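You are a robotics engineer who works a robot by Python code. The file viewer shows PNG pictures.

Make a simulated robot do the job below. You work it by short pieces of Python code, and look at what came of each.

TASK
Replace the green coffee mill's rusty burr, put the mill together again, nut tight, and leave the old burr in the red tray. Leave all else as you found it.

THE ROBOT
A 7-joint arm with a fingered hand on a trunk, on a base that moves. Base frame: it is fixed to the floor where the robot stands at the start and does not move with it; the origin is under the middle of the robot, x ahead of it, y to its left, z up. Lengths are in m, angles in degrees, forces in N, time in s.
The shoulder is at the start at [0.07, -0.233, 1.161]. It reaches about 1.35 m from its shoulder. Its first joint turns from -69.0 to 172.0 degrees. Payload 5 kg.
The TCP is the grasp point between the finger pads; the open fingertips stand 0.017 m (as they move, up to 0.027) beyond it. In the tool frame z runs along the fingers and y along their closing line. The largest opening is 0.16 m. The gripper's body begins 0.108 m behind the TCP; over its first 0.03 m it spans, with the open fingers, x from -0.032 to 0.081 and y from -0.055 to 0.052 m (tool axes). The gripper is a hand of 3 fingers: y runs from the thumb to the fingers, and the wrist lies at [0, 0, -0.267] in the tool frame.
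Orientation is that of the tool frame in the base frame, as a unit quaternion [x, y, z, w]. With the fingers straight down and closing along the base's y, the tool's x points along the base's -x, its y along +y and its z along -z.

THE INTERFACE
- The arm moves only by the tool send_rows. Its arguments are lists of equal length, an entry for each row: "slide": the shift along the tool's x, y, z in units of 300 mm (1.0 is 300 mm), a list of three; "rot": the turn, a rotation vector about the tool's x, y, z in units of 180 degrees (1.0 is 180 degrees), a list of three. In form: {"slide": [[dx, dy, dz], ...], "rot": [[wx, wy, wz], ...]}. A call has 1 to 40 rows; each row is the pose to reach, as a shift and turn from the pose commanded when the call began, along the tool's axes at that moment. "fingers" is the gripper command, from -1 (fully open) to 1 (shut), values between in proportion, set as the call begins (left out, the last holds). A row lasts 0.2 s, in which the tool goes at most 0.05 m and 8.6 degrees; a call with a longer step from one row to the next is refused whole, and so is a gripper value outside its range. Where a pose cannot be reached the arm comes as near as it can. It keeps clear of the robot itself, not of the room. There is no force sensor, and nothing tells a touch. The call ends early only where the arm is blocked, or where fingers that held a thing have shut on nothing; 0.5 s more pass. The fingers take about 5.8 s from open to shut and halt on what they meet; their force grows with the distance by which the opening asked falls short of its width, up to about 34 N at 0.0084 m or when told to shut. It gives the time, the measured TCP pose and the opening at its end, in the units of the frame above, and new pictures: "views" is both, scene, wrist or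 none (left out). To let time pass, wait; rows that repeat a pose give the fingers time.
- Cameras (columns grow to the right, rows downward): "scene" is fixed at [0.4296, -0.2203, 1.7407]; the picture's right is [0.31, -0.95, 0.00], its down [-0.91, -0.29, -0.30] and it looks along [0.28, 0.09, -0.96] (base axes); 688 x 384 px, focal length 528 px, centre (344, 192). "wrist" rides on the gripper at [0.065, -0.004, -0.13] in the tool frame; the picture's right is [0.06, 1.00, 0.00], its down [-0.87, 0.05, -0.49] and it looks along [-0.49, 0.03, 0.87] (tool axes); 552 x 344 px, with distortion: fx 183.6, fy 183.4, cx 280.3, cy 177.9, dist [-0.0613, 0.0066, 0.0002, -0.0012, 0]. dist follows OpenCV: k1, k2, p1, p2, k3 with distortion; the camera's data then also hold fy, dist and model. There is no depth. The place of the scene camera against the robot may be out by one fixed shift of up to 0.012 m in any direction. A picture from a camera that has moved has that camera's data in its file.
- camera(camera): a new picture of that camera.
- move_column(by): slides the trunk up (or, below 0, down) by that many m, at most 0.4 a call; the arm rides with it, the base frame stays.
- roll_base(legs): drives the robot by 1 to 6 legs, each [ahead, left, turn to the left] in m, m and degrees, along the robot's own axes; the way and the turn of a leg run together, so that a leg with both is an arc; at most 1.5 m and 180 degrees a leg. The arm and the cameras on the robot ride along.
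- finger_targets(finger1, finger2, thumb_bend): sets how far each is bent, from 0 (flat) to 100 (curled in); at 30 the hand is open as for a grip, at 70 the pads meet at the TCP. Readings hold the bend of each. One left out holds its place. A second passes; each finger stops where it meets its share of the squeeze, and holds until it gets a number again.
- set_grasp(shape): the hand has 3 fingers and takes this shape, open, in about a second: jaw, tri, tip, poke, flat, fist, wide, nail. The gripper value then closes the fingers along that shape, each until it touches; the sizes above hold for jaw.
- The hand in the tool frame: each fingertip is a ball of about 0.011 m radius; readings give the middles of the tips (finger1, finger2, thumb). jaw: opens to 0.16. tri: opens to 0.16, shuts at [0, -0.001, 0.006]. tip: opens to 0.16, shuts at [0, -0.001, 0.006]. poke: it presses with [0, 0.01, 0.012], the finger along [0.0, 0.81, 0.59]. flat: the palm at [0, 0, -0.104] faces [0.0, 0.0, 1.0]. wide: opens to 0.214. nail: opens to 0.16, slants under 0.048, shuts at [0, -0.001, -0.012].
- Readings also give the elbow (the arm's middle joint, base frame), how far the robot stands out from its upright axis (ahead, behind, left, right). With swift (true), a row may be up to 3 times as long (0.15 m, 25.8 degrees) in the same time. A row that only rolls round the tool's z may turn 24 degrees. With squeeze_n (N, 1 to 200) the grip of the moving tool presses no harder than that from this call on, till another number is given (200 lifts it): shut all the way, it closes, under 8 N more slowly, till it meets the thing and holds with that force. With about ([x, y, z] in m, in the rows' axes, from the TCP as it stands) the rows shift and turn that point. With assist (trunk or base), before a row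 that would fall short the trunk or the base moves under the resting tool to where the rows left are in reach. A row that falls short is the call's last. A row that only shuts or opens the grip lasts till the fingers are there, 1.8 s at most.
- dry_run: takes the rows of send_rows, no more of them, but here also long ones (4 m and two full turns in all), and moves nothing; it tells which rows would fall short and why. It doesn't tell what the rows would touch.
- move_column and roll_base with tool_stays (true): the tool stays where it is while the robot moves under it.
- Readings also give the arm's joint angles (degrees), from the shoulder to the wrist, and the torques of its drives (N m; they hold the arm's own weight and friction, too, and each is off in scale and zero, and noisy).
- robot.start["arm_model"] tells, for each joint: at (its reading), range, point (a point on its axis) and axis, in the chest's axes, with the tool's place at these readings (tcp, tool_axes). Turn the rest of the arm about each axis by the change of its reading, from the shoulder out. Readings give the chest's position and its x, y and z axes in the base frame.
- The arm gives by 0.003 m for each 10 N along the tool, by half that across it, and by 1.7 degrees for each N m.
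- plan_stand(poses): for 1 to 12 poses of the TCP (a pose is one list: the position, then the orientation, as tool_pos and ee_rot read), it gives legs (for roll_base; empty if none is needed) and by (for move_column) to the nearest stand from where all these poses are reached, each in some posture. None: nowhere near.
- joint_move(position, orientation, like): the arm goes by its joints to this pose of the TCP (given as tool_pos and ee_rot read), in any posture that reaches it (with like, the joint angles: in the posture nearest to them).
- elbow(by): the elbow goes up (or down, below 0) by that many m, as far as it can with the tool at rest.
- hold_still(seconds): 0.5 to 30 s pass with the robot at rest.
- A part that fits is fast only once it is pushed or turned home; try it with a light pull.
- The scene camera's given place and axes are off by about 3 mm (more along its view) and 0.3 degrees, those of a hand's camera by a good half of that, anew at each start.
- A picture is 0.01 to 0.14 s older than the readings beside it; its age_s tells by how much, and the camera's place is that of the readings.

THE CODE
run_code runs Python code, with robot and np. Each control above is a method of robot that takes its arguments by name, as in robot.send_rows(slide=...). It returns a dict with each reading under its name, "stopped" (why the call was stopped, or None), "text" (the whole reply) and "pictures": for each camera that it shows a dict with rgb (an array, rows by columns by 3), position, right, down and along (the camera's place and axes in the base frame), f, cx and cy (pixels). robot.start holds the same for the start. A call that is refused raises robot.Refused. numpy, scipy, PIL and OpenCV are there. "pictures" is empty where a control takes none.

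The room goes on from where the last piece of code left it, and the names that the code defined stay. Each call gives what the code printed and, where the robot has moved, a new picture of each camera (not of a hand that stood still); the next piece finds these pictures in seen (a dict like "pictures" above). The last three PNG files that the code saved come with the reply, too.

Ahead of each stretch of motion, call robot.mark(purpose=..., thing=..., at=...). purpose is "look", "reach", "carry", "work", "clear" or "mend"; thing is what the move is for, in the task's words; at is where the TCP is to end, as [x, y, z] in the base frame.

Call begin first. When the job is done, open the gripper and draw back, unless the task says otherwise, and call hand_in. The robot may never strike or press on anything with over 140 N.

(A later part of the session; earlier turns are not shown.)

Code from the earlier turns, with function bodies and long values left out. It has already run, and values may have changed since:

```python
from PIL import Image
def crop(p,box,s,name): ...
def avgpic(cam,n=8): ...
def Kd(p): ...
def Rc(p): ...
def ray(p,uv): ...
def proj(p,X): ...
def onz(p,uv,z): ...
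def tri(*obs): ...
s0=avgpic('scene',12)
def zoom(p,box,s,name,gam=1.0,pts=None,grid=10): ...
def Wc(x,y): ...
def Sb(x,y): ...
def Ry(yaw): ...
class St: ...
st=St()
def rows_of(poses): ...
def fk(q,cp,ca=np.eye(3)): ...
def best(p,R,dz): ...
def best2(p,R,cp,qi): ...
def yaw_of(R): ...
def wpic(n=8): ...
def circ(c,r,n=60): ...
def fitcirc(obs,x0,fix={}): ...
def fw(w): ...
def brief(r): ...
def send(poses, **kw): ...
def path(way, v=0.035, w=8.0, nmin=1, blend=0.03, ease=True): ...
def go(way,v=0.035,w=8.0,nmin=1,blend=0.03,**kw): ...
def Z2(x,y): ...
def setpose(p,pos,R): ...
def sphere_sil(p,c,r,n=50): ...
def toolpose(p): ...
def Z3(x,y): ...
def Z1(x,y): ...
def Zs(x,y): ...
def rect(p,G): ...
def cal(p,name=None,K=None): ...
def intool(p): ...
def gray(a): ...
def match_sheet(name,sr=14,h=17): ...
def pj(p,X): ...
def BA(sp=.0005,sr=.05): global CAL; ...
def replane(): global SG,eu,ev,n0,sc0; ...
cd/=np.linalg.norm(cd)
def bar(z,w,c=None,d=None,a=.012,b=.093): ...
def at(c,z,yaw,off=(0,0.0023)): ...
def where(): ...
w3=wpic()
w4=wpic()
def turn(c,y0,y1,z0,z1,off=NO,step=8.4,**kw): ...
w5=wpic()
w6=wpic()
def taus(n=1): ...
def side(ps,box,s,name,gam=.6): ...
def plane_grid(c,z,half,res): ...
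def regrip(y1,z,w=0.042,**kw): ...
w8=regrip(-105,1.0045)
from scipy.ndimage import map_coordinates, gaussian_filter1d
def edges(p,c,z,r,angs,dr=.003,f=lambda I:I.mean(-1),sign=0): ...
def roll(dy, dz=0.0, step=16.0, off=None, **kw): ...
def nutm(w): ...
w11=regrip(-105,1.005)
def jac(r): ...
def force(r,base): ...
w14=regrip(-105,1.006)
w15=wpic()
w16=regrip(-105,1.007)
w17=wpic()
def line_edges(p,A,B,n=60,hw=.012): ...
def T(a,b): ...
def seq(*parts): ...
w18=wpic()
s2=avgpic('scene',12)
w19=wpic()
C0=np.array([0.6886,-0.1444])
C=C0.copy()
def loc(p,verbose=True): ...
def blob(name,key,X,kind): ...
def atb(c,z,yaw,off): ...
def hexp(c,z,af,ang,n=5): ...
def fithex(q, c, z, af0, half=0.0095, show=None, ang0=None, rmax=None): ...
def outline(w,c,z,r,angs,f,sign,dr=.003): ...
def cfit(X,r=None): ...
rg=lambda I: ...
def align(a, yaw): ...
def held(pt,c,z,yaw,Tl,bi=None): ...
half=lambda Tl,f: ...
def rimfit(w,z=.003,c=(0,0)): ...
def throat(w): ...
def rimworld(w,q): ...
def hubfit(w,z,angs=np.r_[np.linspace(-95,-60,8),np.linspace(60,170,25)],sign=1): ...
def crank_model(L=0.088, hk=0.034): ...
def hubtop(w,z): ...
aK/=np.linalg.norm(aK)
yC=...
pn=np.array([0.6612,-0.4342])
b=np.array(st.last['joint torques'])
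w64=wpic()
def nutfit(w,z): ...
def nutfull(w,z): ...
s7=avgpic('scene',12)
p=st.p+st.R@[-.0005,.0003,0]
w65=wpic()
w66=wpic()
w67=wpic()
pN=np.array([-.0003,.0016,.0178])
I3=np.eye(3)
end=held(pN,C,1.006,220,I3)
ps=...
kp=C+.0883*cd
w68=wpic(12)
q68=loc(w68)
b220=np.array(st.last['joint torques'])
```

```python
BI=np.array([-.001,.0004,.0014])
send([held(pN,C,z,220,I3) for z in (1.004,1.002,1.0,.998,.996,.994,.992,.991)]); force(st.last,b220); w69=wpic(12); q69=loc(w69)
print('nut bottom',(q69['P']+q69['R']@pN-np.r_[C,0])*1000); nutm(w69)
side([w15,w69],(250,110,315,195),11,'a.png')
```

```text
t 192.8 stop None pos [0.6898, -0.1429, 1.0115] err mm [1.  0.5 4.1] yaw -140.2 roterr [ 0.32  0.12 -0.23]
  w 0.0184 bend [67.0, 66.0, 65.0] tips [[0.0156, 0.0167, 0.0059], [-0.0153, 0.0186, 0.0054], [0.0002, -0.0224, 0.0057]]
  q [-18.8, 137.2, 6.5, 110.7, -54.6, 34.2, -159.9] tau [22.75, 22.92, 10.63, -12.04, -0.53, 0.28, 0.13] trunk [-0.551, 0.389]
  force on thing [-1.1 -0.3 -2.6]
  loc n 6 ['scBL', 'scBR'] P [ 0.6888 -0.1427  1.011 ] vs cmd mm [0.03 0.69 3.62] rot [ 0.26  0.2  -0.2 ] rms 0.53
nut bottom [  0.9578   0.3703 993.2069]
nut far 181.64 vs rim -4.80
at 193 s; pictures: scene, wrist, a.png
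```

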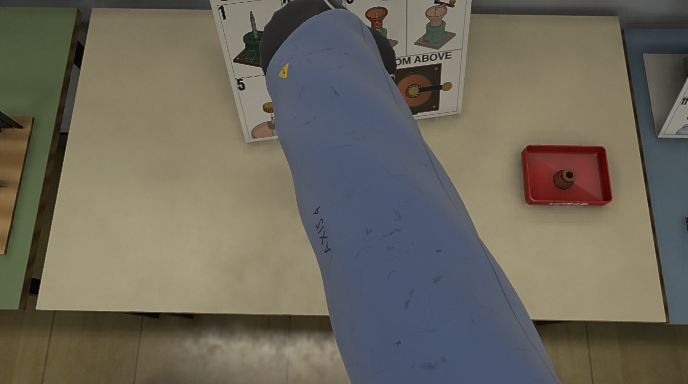

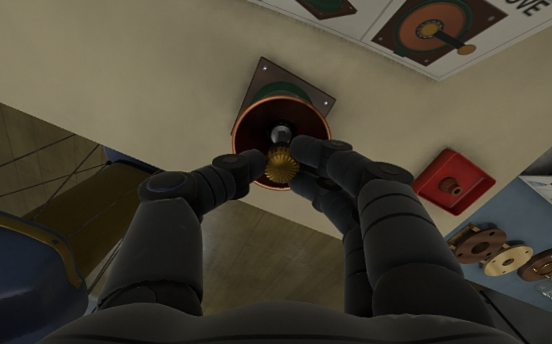

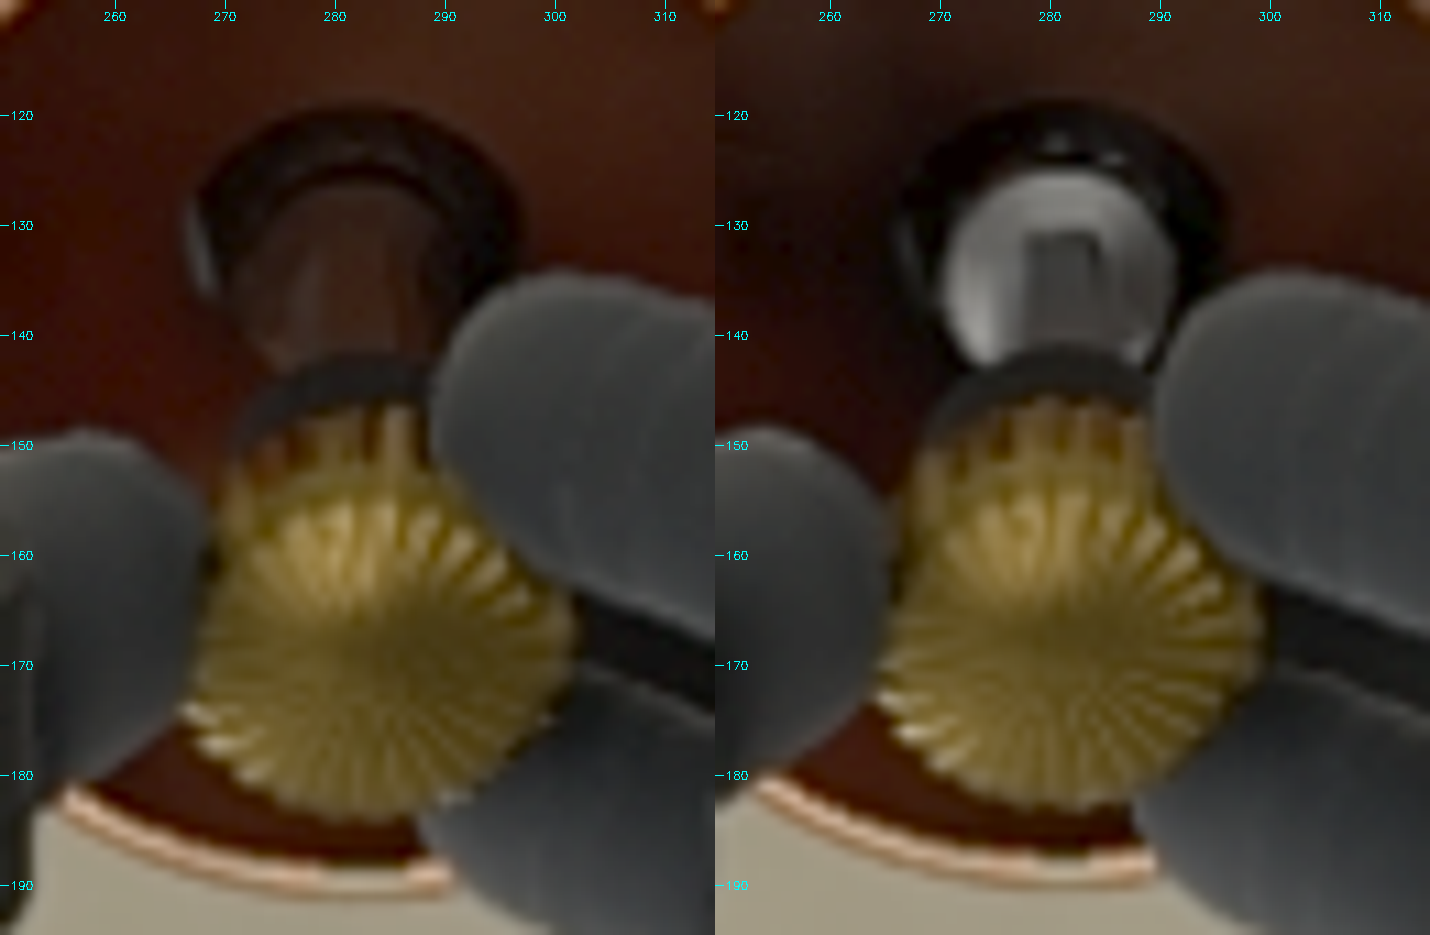

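```python
robot.mark(purpose='work',thing='nut (screw on)',at=[*C,1.006])
roll(-325,-0.0006,step=12,off=(-.0007,.0014),squeeze_n=14,fingers=1); b105=np.array([24.6,24.4,14.8,-8.7,-.34,.13,.1]); force(st.last,b105)
w70=wpic(); q70=loc(w70); nutm(w70)
side([w16,w70],(250,110,315,195),11,'a.png')
```

```text
t 199.0 stop None pos [0.688, -0.1426, 1.0113] err mm [0.  1.3 4.5] yaw -105.4 roterr [-0.16  0.02 -0.44]
  w 0.018 bend [67.0, 66.0, 65.0] tips [[0.0144, 0.016, 0.0055], [-0.0156, 0.0177, 0.0063], [0.0004, -0.0208, 0.0042]]
  q [-22.8, 127.5, 19.9, 109.6, -70.2, 28.9, 161.3] tau [22.99, 23.58, 12.73, -9.86, -0.88, -0.29, 0.08] trunk [-0.551, 0.389]
  force on thing [ 0.5 -2.3 -2.3]
  loc n 17 ['scFL', 'scBL'] P [ 0.6874 -0.1432  1.0094] vs cmd mm [-0.58  0.65  2.6 ] rot [-0.19 -0.01 -0.37] rms 0.37
nut far 182.06 vs rim -4.90
at 199 s; pictures: scene, wrist, a.png
```

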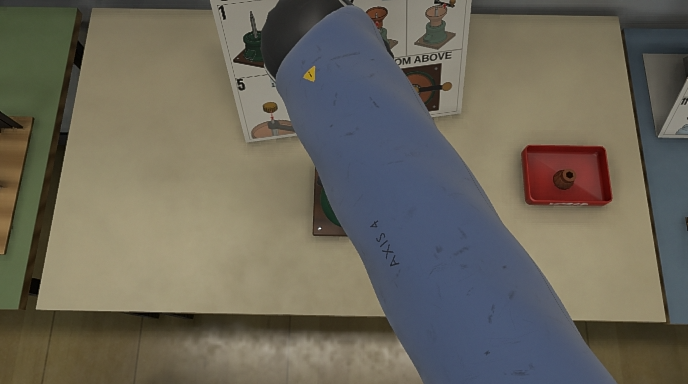

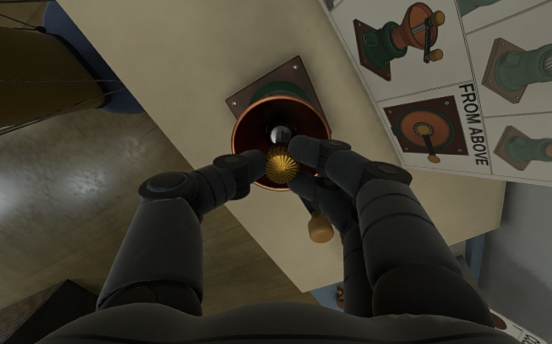

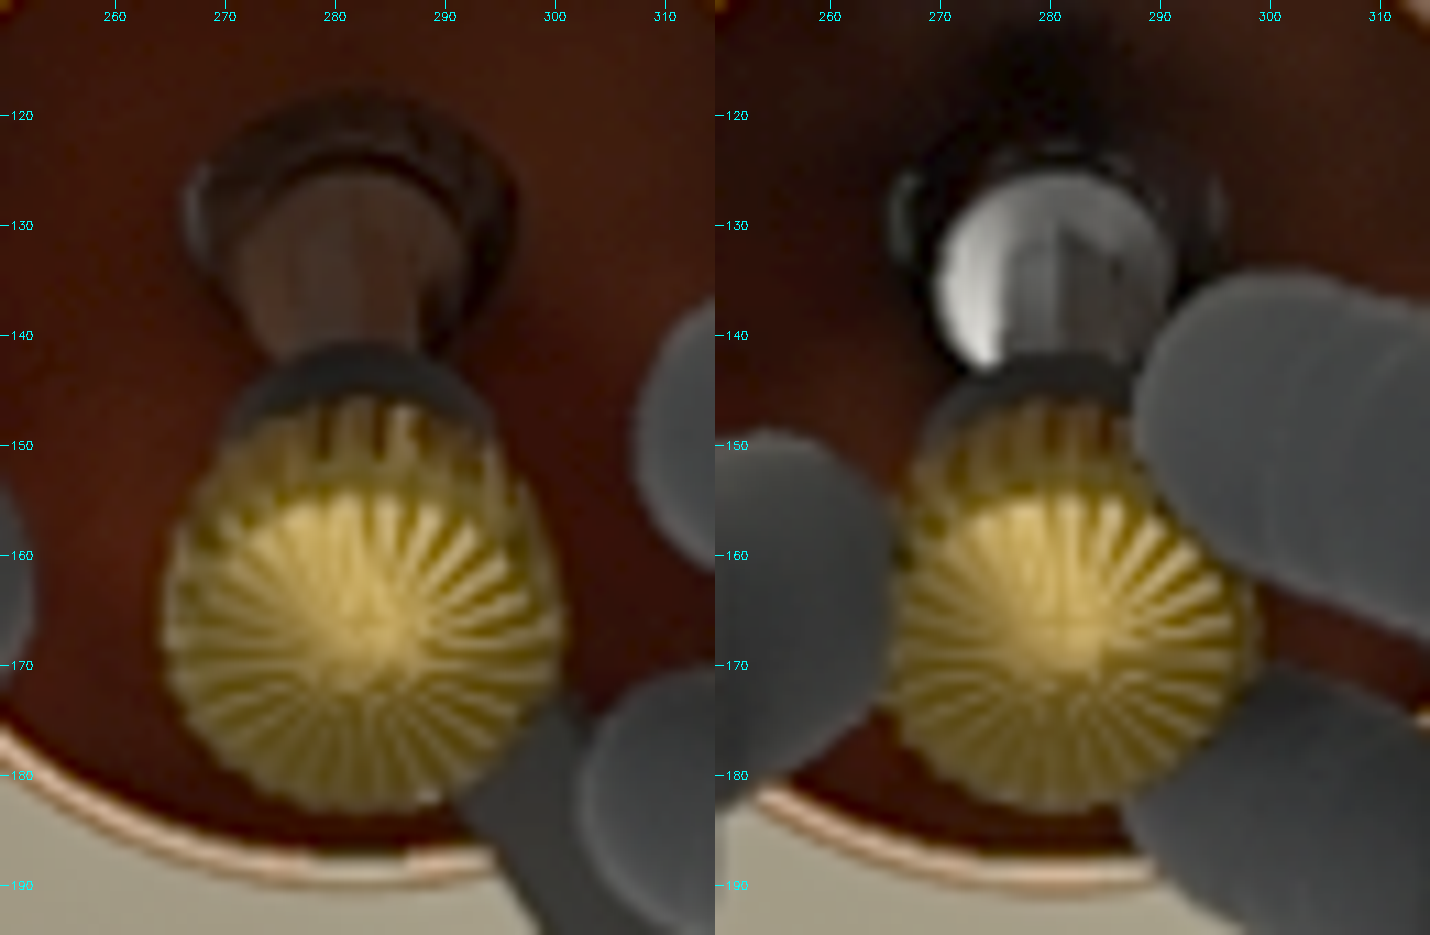

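```python
C=np.array([0.6889,-0.1443]); NO=(-.0002,.002)
def nutz(w,q):
    # height of the nut's rim from its far edge, with the axis known
    e=edges(intool(w),(0,.0025),.003,.0145,np.linspace(180,215,30),f=lambda I:I[...,1],sign=-1)
    x,_=fitcirc([(q,e)],[*C0,1.003,.0145],{0:C0[0],1:C0[1],3:.0145}); return round(x[2]*1000,2)
w71=regrip(220,1.006,squeeze_n=200); nutm(w71)
roll(-325,-0.0012); force(st.last,b105); w72=wpic(); q72=loc(w72); nutm(w72)
print([nutz(w,loc(w,0)) for w in (w3,w4,w8,w11,w14,w16)],[nutz(w70,q70),nutz(w72,q72)])
```

```text
t 200.4 stop None pos [0.6887, -0.1441, 1.0086] err mm [ 0.7 -0.2  2.6] yaw -105.1 roterr [-0.23  0.11 -0.11]
  w 0.0424 bend [59.0, 60.0, 60.0] tips [[0.0155, 0.032, 0.006], [-0.0144, 0.0308, 0.0064], [-0.0004, -0.0335, 0.0044]]
  q [-22.9, 127.5, 19.8, 109.7, -70.1, 28.9, 161.0] tau [24.0, 25.01, 13.73, -10.55, -0.32, 0.24, 0.11] trunk [-0.551, 0.389]
t 204.1 stop None pos [0.6877, -0.1428, 1.0085] err mm [-0.1 -0.2  2.5] yaw -139.9 roterr [-0.08  0.22  0.13]
  w 0.0425 bend [59.0, 60.0, 59.0] tips [[0.0155, 0.032, 0.006], [-0.0144, 0.0308, 0.0064], [-0.0004, -0.0335, 0.0044]]
  q [-18.2, 147.0, -4.1, 111.9, -38.8, 37.4, -154.9] tau [24.74, 19.96, 8.65, -14.4, -0.37, 0.04, 0.07] trunk [-0.551, 0.389]
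t 205.9 stop None pos [0.6887, -0.142, 1.0073] err mm [0.9 0.6 1.3] yaw -140.3 roterr [-0.12  0.32 -0.27]
  w 0.0176 bend [66.0, 66.0, 66.0] tips [[0.015, 0.0194, 0.0053], [-0.0149, 0.0179, 0.0057], [0.0005, -0.0186, 0.0041]]
  q [-18.2, 147.0, -4.0, 112.0, -38.8, 37.4, -154.6] tau [24.88, 20.84, 9.1, -14.56, -0.31, 0.1, 0.12] trunk [-0.551, 0.389]
nut far 181.04 vs rim -5.26
t 210.8 stop None pos [0.6868, -0.1439, 1.0059] err mm [-0.2 -0.3  1.1] yaw -105.3 roterr [-0.16  0.02 -0.27]
  w 0.0185 bend [67.0, 67.0, 65.0] tips [[0.0144, 0.0174, 0.0054], [-0.0153, 0.017, 0.0057], [0.0005, -0.0186, 0.0041]]
  q [-23.2, 127.0, 20.5, 109.9, -70.7, 28.3, 161.2] tau [24.2, 24.68, 15.0, -10.01, 0.06, 0.86, 0.06] trunk [-0.551, 0.389]
  force on thing [-1.4  2.3  0.2]
  loc n 17 ['scFL', 'scBL'] P [ 0.6859 -0.1443  1.0062] vs cmd mm [-1.16 -0.7   1.45] rot [-0.28  0.08 -0.25] rms 0.69
nut far 181.68 vs rim -5.71
[np.float64(1004.73), np.float64(1004.34), np.float64(1005.16), np.float64(1005.93), np.float64(1006.96), np.float64(1007.46)] [np.float64(1007.39), np.float64(1006.55)]
at 211 s; pictures: scene, wrist
```

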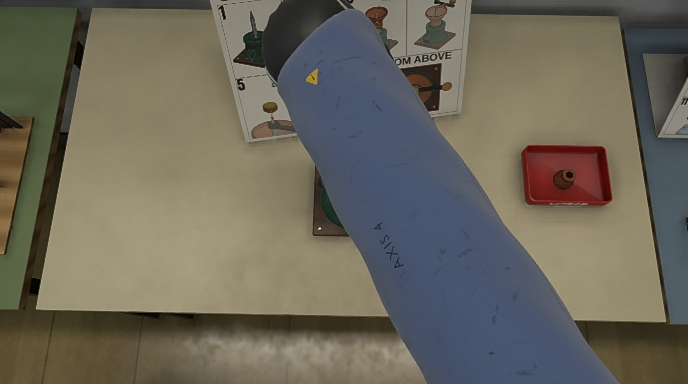

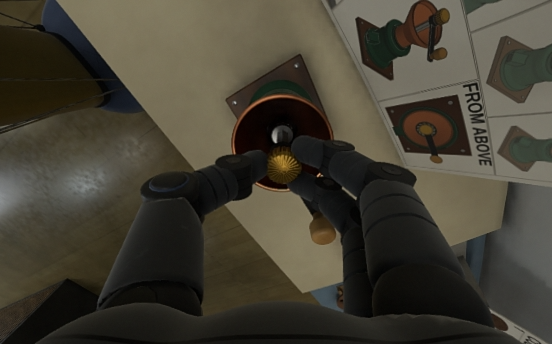

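```python
C=np.array([0.689,-0.1444])
w73=regrip(220,1.005); nutm(w73)
roll(-325,-0.0012); force(st.last,b105); w74=wpic(); q74=loc(w74); nutm(w74); print(nutz(w74,q74))
```

```text
t 212.3 stop None pos [0.6867, -0.1434, 1.0061] err mm [-0.3  0.2  1.1] yaw -105.0 roterr [-0.07  0.09  0.05]
  w 0.0437 bend [60.0, 59.0, 59.0] tips [[0.0148, 0.0313, 0.0063], [-0.0148, 0.0316, 0.0057], [0.0005, -0.0331, 0.0038]]
  q [-23.2, 126.9, 20.5, 109.8, -70.7, 28.5, 160.9] tau [24.22, 24.15, 14.18, -9.91, -0.33, 0.16, 0.18] trunk [-0.551, 0.389]
t 216.0 stop None pos [0.6886, -0.1415, 1.0074] err mm [0.7 1.2 2.4] yaw -139.9 roterr [-0.19  0.18  0.13]
  w 0.043 bend [60.0, 59.0, 59.0] tips [[0.0143, 0.0308, 0.007], [-0.0148, 0.0316, 0.0057], [0.0005, -0.0331, 0.0038]]
  q [-18.2, 147.1, -4.1, 112.0, -38.7, 37.2, -155.0] tau [24.36, 20.23, 8.54, -14.42, -0.3, 0.23, 0.18] trunk [-0.551, 0.389]
t 217.5 stop None pos [0.6882, -0.1418, 1.0075] err mm [0.3 0.9 2.5] yaw -140.2 roterr [-0.25  0.03 -0.23]
  w 0.0166 bend [66.0, 67.0, 66.0] tips [[0.015, 0.0177, 0.0057], [-0.0149, 0.0177, 0.0061], [0.0006, -0.0206, 0.0044]]
  q [-18.3, 147.0, -4.1, 112.1, -38.7, 37.1, -154.6] tau [26.06, 20.34, 9.21, -14.06, -0.19, 0.3, 0.15] trunk [-0.551, 0.389]
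nut far 181.46 vs rim -5.57
t 222.4 stop None pos [0.6872, -0.1442, 1.0047] err mm [ 0.1 -0.5  0.9] yaw -105.1 roterr [ 0.09  0.07 -0.11]
  w 0.0161 bend [67.0, 67.0, 66.0] tips [[0.015, 0.0177, 0.0057], [-0.0149, 0.0152, 0.0059], [0.0005, -0.0188, 0.0036]]
  q [-23.1, 127.1, 20.0, 109.8, -70.3, 28.6, 161.0] tau [24.89, 25.16, 16.01, -11.25, 0.72, 0.11, 0.12] trunk [-0.551, 0.389]
  force on thing [2.1 2.5 0.7]
  loc n 16 ['scFL', 'scBL'] P [ 0.6863 -0.1445  1.0051] vs cmd mm [-0.8  -0.85  1.27] rot [-0.04  0.17 -0.13] rms 0.32
nut far 181.85 vs rim -6.04
1005.58
at 222 s; pictures: scene, wrist
```

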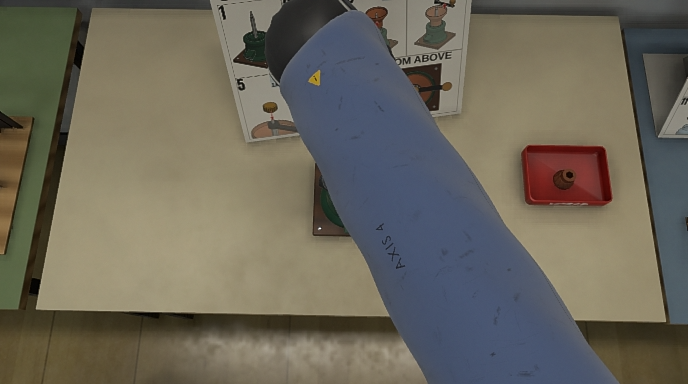

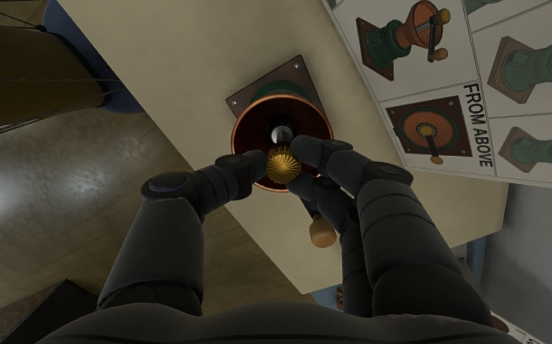

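```python
C=np.array([0.6889,-0.1445])
w75=regrip(220,1.0042); nutm(w75)
roll(-325,-0.001); force(st.last,b105); w76=wpic(); q76=loc(w76); nutm(w76); print(nutz(w76,q76))
```

```text
t 223.8 stop None pos [0.6875, -0.1429, 1.0059] err mm [0.4 0.8 1.7] yaw -104.9 roterr [0.25 0.05 0.14]
  w 0.0421 bend [59.0, 59.0, 60.0] tips [[0.015, 0.0323, 0.0063], [-0.0152, 0.0325, 0.0059], [-0.0006, -0.0323, 0.0047]]
  q [-23.0, 127.0, 20.1, 109.7, -70.3, 28.7, 160.8] tau [24.51, 24.61, 13.98, -9.97, -0.27, 0.24, 0.08] trunk [-0.551, 0.389]
t 227.5 stop None pos [0.6879, -0.1423, 1.006] err mm [0.1 0.5 1.8] yaw -139.9 roterr [0.   0.   0.13]
  w 0.0421 bend [59.0, 59.0, 60.0] tips [[0.015, 0.0323, 0.0063], [-0.0152, 0.0325, 0.0059], [-0.0006, -0.0323, 0.0047]]
  q [-18.2, 147.1, -4.3, 112.1, -38.5, 37.1, -155.0] tau [24.21, 20.33, 8.65, -14.62, -0.3, 0.19, 0.17] trunk [-0.551, 0.389]
t 229.8 stop None pos [0.6882, -0.1422, 1.0043] err mm [0.4 0.6 0.1] yaw -140.1 roterr [-0.11 -0.04 -0.12]
  w 0.0181 bend [66.0, 67.0, 66.0] tips [[0.0151, 0.0179, 0.0062], [-0.0153, 0.0172, 0.0051], [0.0003, -0.0194, 0.0037]]
  q [-18.3, 147.0, -4.3, 112.2, -38.4, 37.0, -154.7] tau [25.92, 20.66, 9.12, -17.29, -0.14, -0.89, 0.14] trunk [-0.551, 0.389]
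nut far 181.16 vs rim -6.14
t 234.7 stop None pos [0.6868, -0.1441, 1.0045] err mm [-0.2 -0.3  1.3] yaw -105.2 roterr [-0.16  0.02 -0.21]
  w 0.0177 bend [67.0, 67.0, 65.0] tips [[0.0151, 0.0179, 0.0062], [-0.0149, 0.0157, 0.0047], [0.0003, -0.0194, 0.0037]]
  q [-23.2, 127.2, 20.0, 109.9, -70.2, 28.4, 161.2] tau [27.12, 25.48, 16.96, -12.31, 0.77, 0.23, 0.13] trunk [-0.551, 0.389]
  force on thing [1.8 2.8 3.9]
  loc n 16 ['scFL', 'scBL'] P [ 0.686  -0.1446  1.0042] vs cmd mm [-1.05 -0.79  1.03] rot [-0.3   0.1  -0.17] rms 0.55
nut far 181.56 vs rim -6.42
1004.65
at 235 s; pictures: scene, wrist
```

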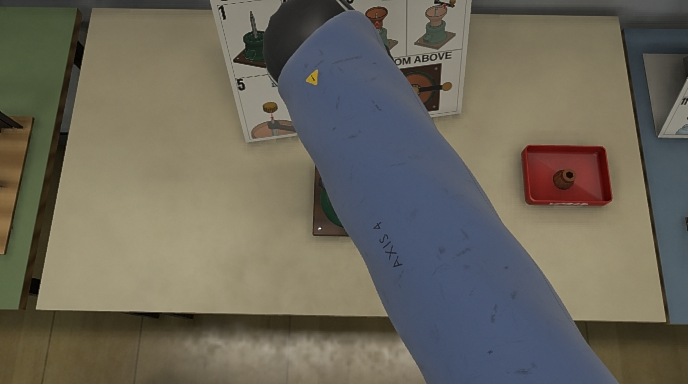

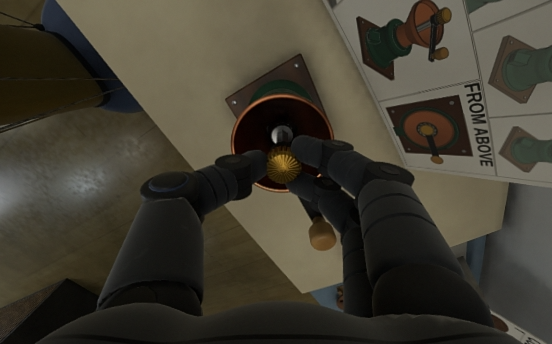

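```python
robot.mark(purpose='work',thing='nut (tighten)',at=[*C,1.004])
C=np.array([0.6886,-0.1444])
w77=regrip(220,1.003); pics=[wpic()]
for k in range(8):
    r=roll(-40,-0.0003 if k==0 else 0,step=13.4); pics.append(wpic())
    if abs(r['joint torques'][6]-.11)>.2 or r['stopped']: break
print(k,st.yaw)
side(pics[-3:],(255,130,310,195),9,'a.png')
```

```text
t 236.1 stop None pos [0.6882, -0.1426, 1.0048] err mm [1.2 1.2 1.8] yaw -104.7 roterr [-0.07  0.09  0.3 ]
  w 0.0434 bend [60.0, 60.0, 59.0] tips [[0.0153, 0.0319, 0.006], [-0.0148, 0.0324, 0.0061], [0.0004, -0.033, 0.0054]]
  q [-23.1, 127.1, 20.0, 109.9, -70.2, 28.5, 160.8] tau [24.11, 24.32, 14.11, -9.93, -0.31, 0.18, 0.11] trunk [-0.551, 0.389]
t 239.8 stop None pos [0.6884, -0.1422, 1.0054] err mm [0.9 0.5 2.4] yaw -140.0 roterr [-0.04  0.11 -0.01]
  w 0.0434 bend [60.0, 60.0, 59.0] tips [[0.0153, 0.0319, 0.006], [-0.0142, 0.0305, 0.0064], [0.0004, -0.033, 0.0054]]
  q [-18.4, 147.1, -4.3, 112.1, -38.2, 37.0, -154.7] tau [24.14, 20.09, 8.24, -13.81, -0.29, 0.25, 0.15] trunk [-0.551, 0.389]
t 241.6 stop None pos [0.6888, -0.1415, 1.0045] err mm [1.3 1.2 1.5] yaw -140.1 roterr [-0.15  0.07 -0.12]
  w 0.0183 bend [66.0, 67.0, 66.0] tips [[0.0146, 0.0184, 0.006], [-0.0151, 0.0182, 0.0051], [-0.0002, -0.0184, 0.0036]]
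  q [-18.4, 147.1, -4.3, 112.2, -38.2, 36.9, -154.4] tau [25.91, 20.89, 7.91, -15.65, -0.63, -0.41, 0.12] trunk [-0.551, 0.389]
t 243.0 stop None pos [0.6903, -0.1402, 1.0044] err mm [1.5 2.2 1.7] yaw 179.9 roterr [ 0.    0.   -0.11]
  w 0.018 bend [67.0, 67.0, 66.0] tips [[0.0146, 0.0184, 0.006], [-0.0152, 0.017, 0.0046], [-0.0002, -0.0184, 0.0036]]
  q [-20.2, 133.5, 11.0, 110.6, -59.9, 31.8, -121.2] tau [24.48, 23.87, 10.92, -10.13, -1.76, 0.8, 0.12] trunk [-0.551, 0.389]
t 243.9 stop None pos [0.6921, -0.1412, 1.0028] err mm [2.1 1.8 0.1] yaw 140.0 roterr [0.19 0.18 0.01]
  w 0.0181 bend [67.0, 67.0, 65.0] tips [[0.015, 0.0166, 0.006], [-0.0152, 0.017, 0.0046], [-0.0002, -0.0184, 0.0036]]
  q [-21.7, 130.7, 15.0, 109.8, -64.6, 30.6, -82.8] tau [25.5, 23.26, 11.19, -8.99, -1.95, 0.82, -0.08] trunk [-0.551, 0.389]
t 244.8 stop None pos [0.6927, -0.1443, 1.0026] err mm [ 2.1 -0.1 -0.1] yaw 100.0 roterr [ 0.25 -0.06 -0.02]
  w 0.0181 bend [67.0, 67.0, 65.0] tips [[0.015, 0.0166, 0.006], [-0.0152, 0.017, 0.0046], [-0.0003, -0.0198, 0.0038]]
  q [-22.9, 127.8, 19.0, 109.5, -68.9, 28.9, -44.0] tau [24.67, 24.97, 14.0, -7.1, -1.37, 1.88, 0.12] trunk [-0.551, 0.389]
t 245.9 stop None pos [0.6919, -0.1443, 1.0044] err mm [1.7 1.3 1.7] yaw 59.7 roterr [ 0.3   0.17 -0.25]
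  w 0.018 bend [68.0, 67.0, 65.0] tips [[0.0152, 0.0163, 0.006], [-0.0149, 0.0172, 0.0046], [-0.0003, -0.0198, 0.0038]]
  q [-23.0, 127.4, 19.5, 109.3, -69.7, 28.9, -4.2] tau [25.58, 24.47, 14.75, -7.52, -0.72, 1.74, 0.12] trunk [-0.551, 0.389]
t 247.0 stop None pos [0.6895, -0.1462, 1.0034] err mm [0.4 0.1 0.7] yaw 20.4 roterr [0.   0.   0.39]
  w 0.0179 bend [68.0, 66.0, 65.0] tips [[0.0149, 0.015, 0.0046], [-0.0146, 0.0187, 0.006], [0.0003, -0.0195, 0.0033]]
  q [-22.7, 127.5, 18.8, 109.6, -69.2, 28.8, 35.4] tau [25.6, 25.96, 15.84, -11.69, 0.18, 0.69, 0.25] trunk [-0.551, 0.389]
t 248.1 stop None pos [0.6855, -0.1445, 1.0037] err mm [-2.2  1.7  1. ] yaw -19.6 roterr [0.15 0.21 0.42]
  w 0.0179 bend [71.0, 65.0, 65.0] tips [[0.0145, 0.0104, 0.004], [-0.0142, 0.0205, 0.0058], [0.0003, -0.0195, 0.0033]]
  q [-22.7, 127.3, 19.2, 110.0, -69.7, 28.8, 75.6] tau [25.73, 26.11, 15.66, -18.75, 0.79, -3.44, 0.23] trunk [-0.551, 0.389]
t 249.2 stop None pos [0.6834, -0.1422, 1.0043] err mm [-3.4  3.   1.6] yaw -59.5 roterr [ 0.1  -0.06  0.51]
  w 0.016 bend [74.0, 64.0, 66.0] tips [[0.0151, 0.0023, 0.0017], [-0.0153, 0.023, 0.007], [-0.0003, -0.0165, 0.0032]]
  q [-22.7, 127.1, 19.3, 110.4, -69.5, 28.5, 115.9] tau [27.54, 25.16, 13.63, -23.41, -0.77, -5.57, 0.2] trunk [-0.551, 0.389]
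t 250.2 stop None pos [0.6848, -0.142, 1.0056] err mm [-1.9  1.9  2.9] yaw -100.0 roterr [ 0.32 -0.03  0.02]
  w 0.0146 bend [78.0, 64.0, 66.0] tips [[0.0151, -0.0069, -0.0048], [-0.0144, 0.0219, 0.0078], [0.0001, -0.0166, 0.0029]]
  q [-22.6, 127.3, 19.2, 110.2, -69.4, 28.8, 156.1] tau [23.74, 26.02, 12.73, -17.93, -0.06, -4.74, 0.27] trunk [-0.551, 0.389]
7 -100
at 250 s; pictures: scene, wrist, a.png
```

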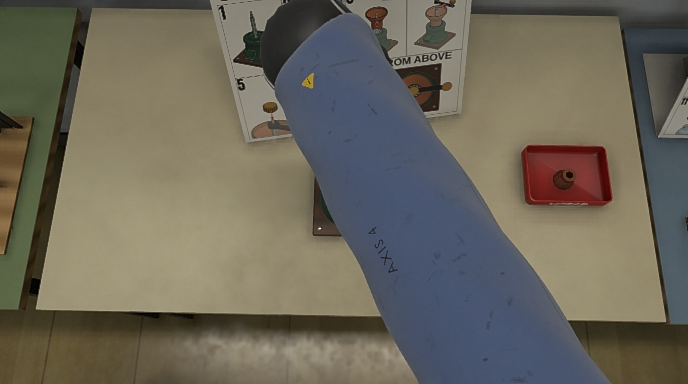

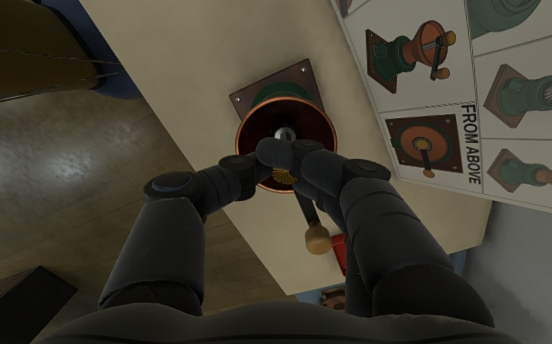

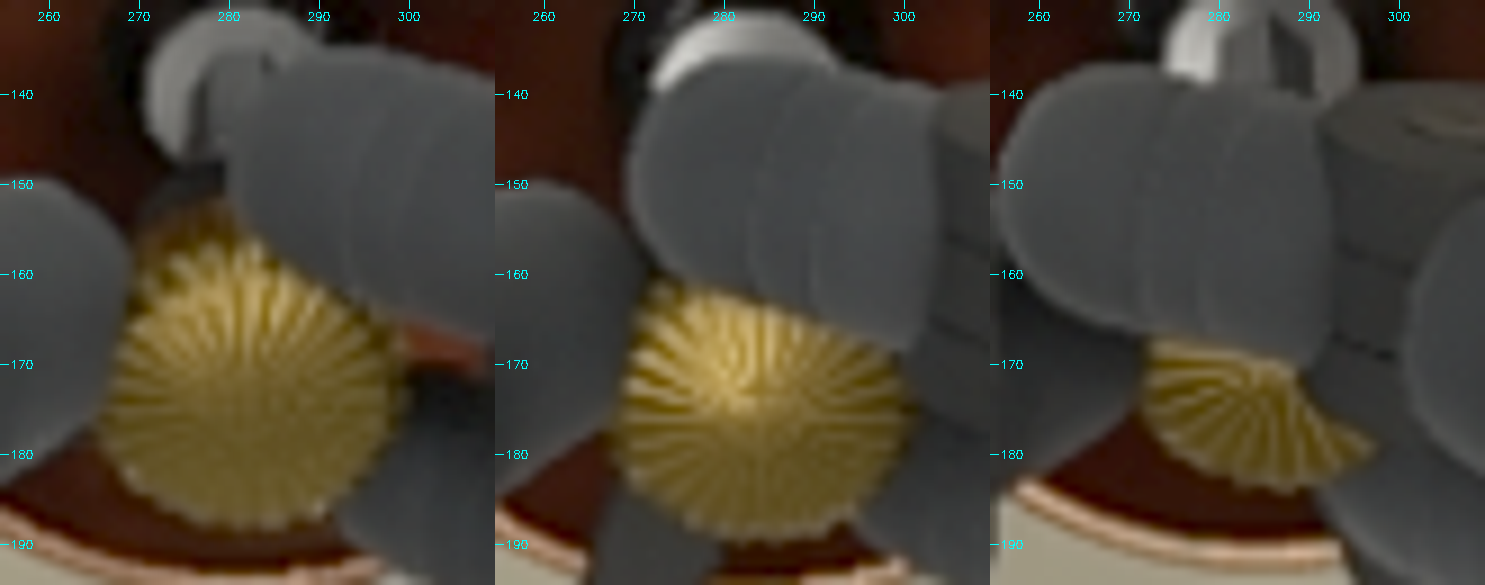

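```python
robot.mark(purpose='clear',thing='nut',at=[*C,1.004])
send([(st.p,st.yaw)]*3,fingers=fw(0.046)); w78=wpic(12); q78=loc(w78); nutm(w78); print(nutz(w78,q78))
def knurl(w,q,z=1.0045,amin=165,amax=250):
    # profile round the nut in world angles, over the arc the fingers leave free
    yaw=yaw_of(q['R']); al=np.arange(amin,amax,.5); a=np.radians(yaw+180-al); out=[]
    for rr in ((.008,.012),(.0135,.0152)):
        rs=np.linspace(*rr,8); X=np.stack([C0[0]+rs[:,None]*np.cos(a),C0[1]+rs[:,None]*np.sin(a),np.full((8,len(a)),z)],-1)
        uv=pj(q,X.reshape(-1,3)); g=map_coordinates(w['rgbf'][...,1],[uv[:,1],uv[:,0]],order=3).reshape(8,-1).mean(0)
        g=(g-gaussian_filter1d(g,20))*np.hanning(len(g)); out.append((g,a))
    return out
q3=loc(w3,0)
g,a=knurl(w3,q3,amin=80,amax=280)[0]; N=max(range(14,45),key=lambda n:abs((g*np.exp(1j*n*a)).sum())); print('ridges',N)
for nm,w in [('w3',w3),('w4',w4),('w5',w5),('w6',w6),('w8',w8),('w76',w76),('w77',w77)]+[('p%d'%i,p) for i,p in enumerate(pics)]+[('w78',w78)]:
    q=loc(w,0); o=[(g*np.exp(1j*N*a)).sum() for g,a in knurl(w,q)]
    print(nm,'yaw %.0f'%yaw_of(q['R']),'world phase',[round(np.degrees(np.angle(c))/N%(360/N),1) for c in o],'hand phase',[round((np.degrees(np.angle(c))/N-yaw_of(q['R']))%(360/N),1) for c in o],[round(abs(c)) for c in o])
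ims=[np.clip(255*(np.clip(rect(q,plane_grid(C0,1.0045,.02,.00006))[0],0,255)/255)**.6,0,255).astype(np.uint8) for q in (q3,q78)]
Image.fromarray(np.hstack(ims)).save('a.png')
```

```text
t 252.5 stop None pos [0.6869, -0.1439, 1.0055] err mm [ 0.2 -0.   2.8] yaw -100.1 roterr [-0.07  0.09 -0.14]
  w 0.0466 bend [58.0, 59.0, 59.0] tips [[0.0153, 0.0341, 0.0059], [-0.0149, 0.0332, 0.0059], [0.0001, -0.0345, 0.005]]
  q [-22.7, 127.5, 19.2, 110.0, -69.3, 28.8, 156.2] tau [24.12, 24.41, 13.98, -9.97, -0.33, 0.13, 0.14] trunk [-0.551, 0.389]
  loc n 16 ['scFL', 'scBL'] P [ 0.6859 -0.144   1.0051] vs cmd mm [-0.8  -0.17  2.36] rot [ 0.01  0.06 -0.  ] rms 0.44
nut far 181.63 vs rim -6.75
1004.45
ridges 28
w3 yaw -105 world phase [np.float64(10.1), np.float64(11.3)] hand phase [np.float64(12.2), np.float64(0.5)] [174, 109]
w4 yaw -105 world phase [np.float64(9.4), np.float64(11.7)] hand phase [np.float64(11.4), np.float64(0.9)] [125, 152]
w5 yaw -7 world phase [np.float64(10.4), np.float64(7.7)] hand phase [np.float64(4.6), np.float64(1.9)] [23, 115]
w6 yaw -145 world phase [np.float64(0.7), np.float64(10.5)] hand phase [np.float64(4.1), np.float64(1.0)] [179, 310]
w8 yaw -105 world phase [np.float64(3.6), np.float64(2.8)] hand phase [np.float64(5.9), np.float64(5.1)] [166, 76]
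w76 yaw -105 world phase [np.float64(3.4), np.float64(5.6)] hand phase [np.float64(5.7), np.float64(7.9)] [172, 111]
w77 yaw -140 world phase [np.float64(1.7), np.float64(12.4)] hand phase [np.float64(0.2), np.float64(10.8)] [180, 284]
p0 yaw -140 world phase [np.float64(2.2), np.float64(0.1)] hand phase [np.float64(0.9), np.float64(11.7)] [154, 284]
p1 yaw 180 world phase [np.float64(3.2), np.float64(3.6)] hand phase [np.float64(3.2), np.float64(3.6)] [86, 225]
p2 yaw 140 world phase [np.float64(6.9), np.float64(6.9)] hand phase [np.float64(7.9), np.float64(7.9)] [628, 77]
p3 yaw 100 world phase [np.float64(5.9), np.float64(9.2)] hand phase [np.float64(8.7), np.float64(12.0)] [69, 118]
p4 yaw 60 world phase [np.float64(2.4), np.float64(11.1)] hand phase [np.float64(6.9), np.float64(2.8)] [20, 88]
p5 yaw 20 world phase [np.float64(4.6), np.float64(2.6)] hand phase [np.float64(9.9), np.float64(7.9)] [66, 294]
p6 yaw -20 world phase [np.float64(4.0), np.float64(4.7)] hand phase [np.float64(10.7), np.float64(11.5)] [10, 67]
p7 yaw -60 world phase [np.float64(9.7), np.float64(7.9)] hand phase [np.float64(4.9), np.float64(3.2)] [103, 172]
p8 yaw -100 world phase [np.float64(4.7), np.float64(6.0)] hand phase [np.float64(1.6), np.float64(2.8)] [201, 63]
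w78 yaw -100 world phase [np.float64(3.9), np.float64(9.1)] hand phase [np.float64(1.1), np.float64(6.2)] [149, 53]
at 253 s; pictures: scene, wrist, a.png
```

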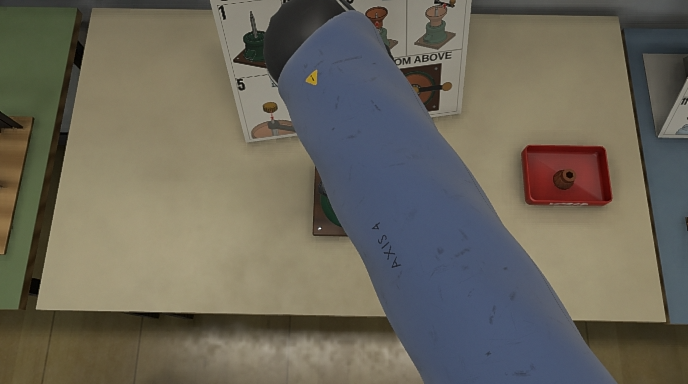

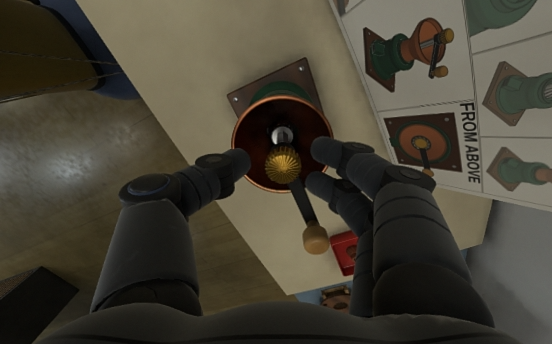

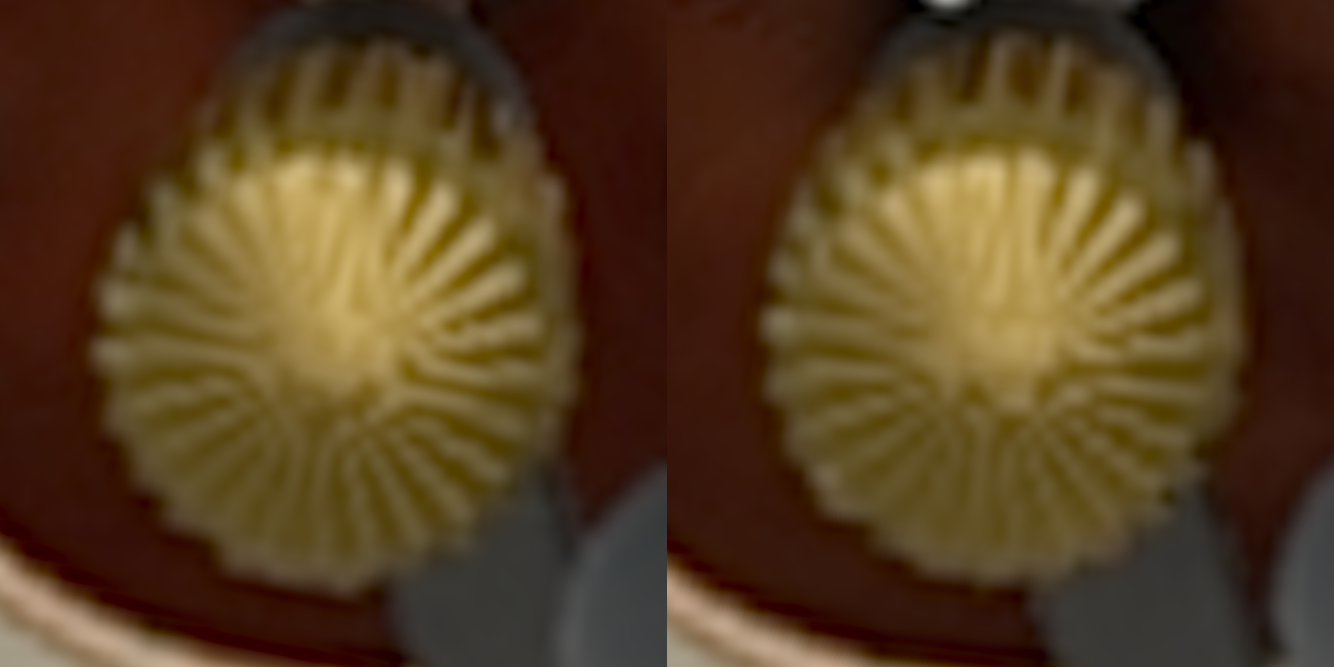

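```python
robot.mark(purpose='work',thing='nut (final snug and check)',at=[*C,1.003])
send([at(C,1.0018,y,NO) for y in (-93,-86,-80)]); b=np.array(st.last['joint torques'])
send([(st.p,st.yaw)]*2,fingers=1); w79=wpic()
turn(C,-80,-100,1.0018,1.0018,off=NO,step=5); force(st.last,b); w80=wpic(12); q80=loc(w80); q79=loc(w79)
for nm,w,q in (('w78',w78,q78),('w79',w79,q79),('w80',w80,q80)):
    o=[(g*np.exp(1j*N*a)).sum() for g,a in knurl(w,q,amin=0,amax=360)][:1]+[(g*np.exp(1j*N*a)).sum() for g,a in knurl(w,q)]
    print(nm,[round(np.degrees(np.angle(c))/N%(360/N),1) for c in o],nutz(w,q))
ims=[np.clip(255*(np.clip(rect(q,plane_grid(C0,1.0045,.018,.00007))[0],0,255)/255)**.6,0,255).astype(np.uint8) for q in (q78,q79,q80)]
Image.fromarray(np.hstack(ims)).save('a.png')
```

```text
t 253.5 stop None pos [0.6866, -0.1444, 1.004] err mm [0.  0.2 2.2] yaw -80.0 roterr [-0.04  0.48 -0.02]
  w 0.0466 bend [58.0, 59.0, 59.0] tips [[0.0153, 0.0341, 0.0059], [-0.0149, 0.0332, 0.0059], [0.0001, -0.0345, 0.005]]
  q [-22.2, 128.7, 17.3, 110.0, -67.5, 29.7, 136.6] tau [24.62, 24.77, 13.49, -10.82, -0.26, 0.33, 0.2] trunk [-0.551, 0.389]
t 255.5 stop None pos [0.6868, -0.1434, 1.0032] err mm [0.2 1.2 1.4] yaw -80.5 roterr [ 0.05  0.41 -0.51]
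  w 0.0174 bend [67.0, 66.0, 66.0] tips [[0.0143, 0.017, 0.0061], [-0.0151, 0.0206, 0.0052], [-0.0002, -0.0195, 0.0042]]
  q [-22.2, 128.7, 17.4, 110.1, -67.5, 29.6, 137.0] tau [25.2, 24.64, 14.48, -13.08, -0.08, -0.96, 0.04] trunk [-0.551, 0.389]
t 256.7 stop None pos [0.687, -0.1414, 1.0039] err mm [0.3 2.5 2.1] yaw -99.1 roterr [0.18 0.15 0.92]
  w 0.0168 bend [69.0, 65.0, 66.0] tips [[0.0149, 0.0136, 0.0048], [-0.0152, 0.0211, 0.006], [0.0002, -0.0178, 0.0047]]
  q [-22.9, 127.6, 19.1, 110.1, -69.0, 28.8, 155.6] tau [25.29, 24.15, 12.25, -14.19, -1.62, -1.71, 0.39] trunk [-0.551, 0.389]
  force on thing [ 4.  -7.6  1.6]
  loc n 16 ['scFL', 'scBL'] P [ 0.6856 -0.1414  1.0029] vs cmd mm [-1.09  2.41  1.09] rot [0.   0.1  0.89] rms 0.48
  loc n 12 ['scFL', 'scBL'] P [ 0.6849 -0.1442  1.0036] vs cmd mm [-1.67  0.33  1.76] rot [ 0.09  0.44 -0.43] rms 0.58
w78 [np.float64(4.1), np.float64(3.9), np.float64(9.1)] 1004.45
w79 [np.float64(6.3), np.float64(7.6), np.float64(6.1)] 1002.72
w80 [np.float64(2.0), np.float64(0.6), np.float64(3.9)] 998.2
at 257 s; pictures: scene, wrist, a.png
```

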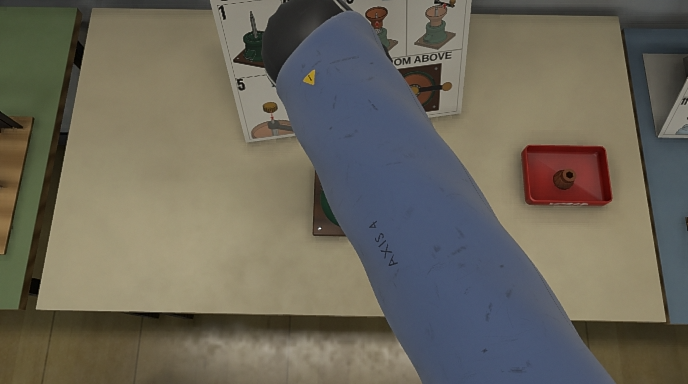

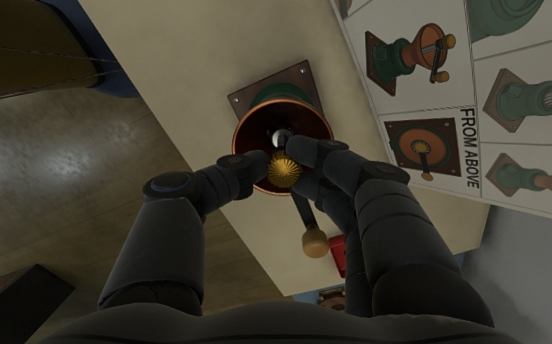

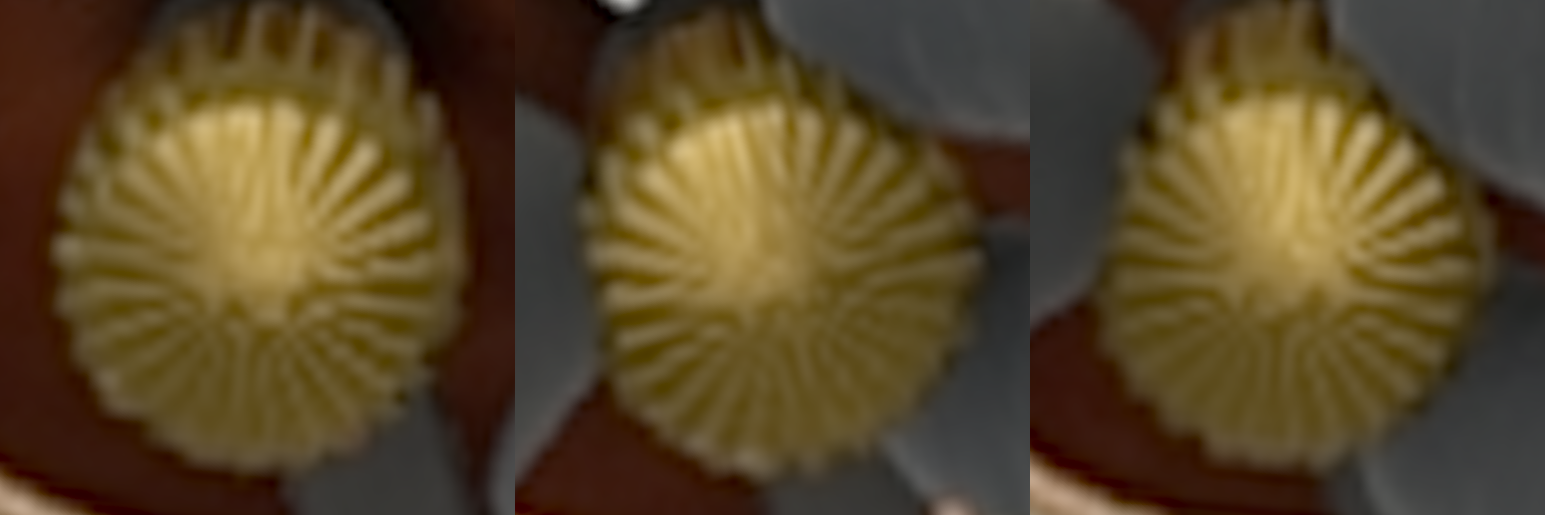

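```python
robot.mark(purpose='clear',thing='nut and coffee mill',at=[0.60,-0.55,1.10])
send([(st.p,st.yaw)]*3,fingers=fw(0.046)); w81=wpic(12); q81=loc(w81); nutm(w81)
for nm,w,q in (('w3',w3,q3),('w78',w78,q78),('w81',w81,q81)):
    o=[(g*np.exp(1j*N*a)).sum() for g,a in knurl(w,q,amin=0,amax=360)][:1]; print(nm,[round(np.degrees(np.angle(c))/N%(360/N),1) for c in o],nutz(w,q))
if st.last['grip_width']>.038:
    ps=seq(([(st.p+[0,0,.03],-100)],dict(v=.015,ease=False)),([(np.r_[st.p[:2],1.10],-92),(np.array([.60,-.55,1.10]),-20)],dict(v=.03,blend=.05)))
    send(ps,dry=True); send(ps,fingers=-1)
s8=avgpic('scene',12); w82=wpic()
side([s0,s8],(305,130,430,245),6,'a.png',gam=.6)
```

```text
t 258.2 stop None pos [0.6862, -0.1428, 1.0035] err mm [-0.5  1.1  1.7] yaw -99.8 roterr [-0.07  0.09  0.18]
  w 0.0475 bend [58.0, 59.0, 58.0] tips [[0.0154, 0.0339, 0.0055], [-0.0148, 0.034, 0.0062], [0.0005, -0.0353, 0.0044]]
  q [-22.9, 127.6, 19.1, 110.0, -69.2, 28.8, 156.1] tau [24.14, 24.15, 13.99, -10.51, -0.35, 0.13, 0.13] trunk [-0.551, 0.389]
  loc n 15 ['scFL', 'scBL'] P [ 0.6856 -0.1434  1.0033] vs cmd mm [-1.02  0.44  1.46] rot [-0.01  0.15  0.16] rms 0.39
nut far 182.59 vs rim -6.05
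w3 [np.float64(9.0)] 1004.73
w78 [np.float64(4.1)] 1004.45
w81 [np.float64(2.1)] 1003.7
every row is in reach
fingertips at the last pose, as now bent (base frame): [[0.598, -0.512, 1.096], [0.626, -0.522, 1.096], [0.589, -0.582, 1.097]]
t 262.8 stop None pos [0.6005, -0.549, 1.1028] err mm [0.5 1.  2.8] yaw -19.7 roterr [0.13 0.09 0.3 ]
  w 0.1591 bend [30.0, 30.0, 30.0] tips [[0.0154, 0.0912, 0.0058], [-0.0148, 0.0894, 0.006], [0.0005, -0.0924, 0.0052]]
  q [4.9, 132.8, -29.3, 88.3, -68.7, 43.0, 30.1] tau [11.4, 35.38, 11.49, -14.41, -0.29, 0.13, 0.21] trunk [-0.551, 0.389]
at 263 s; pictures: scene, wrist, a.png
```

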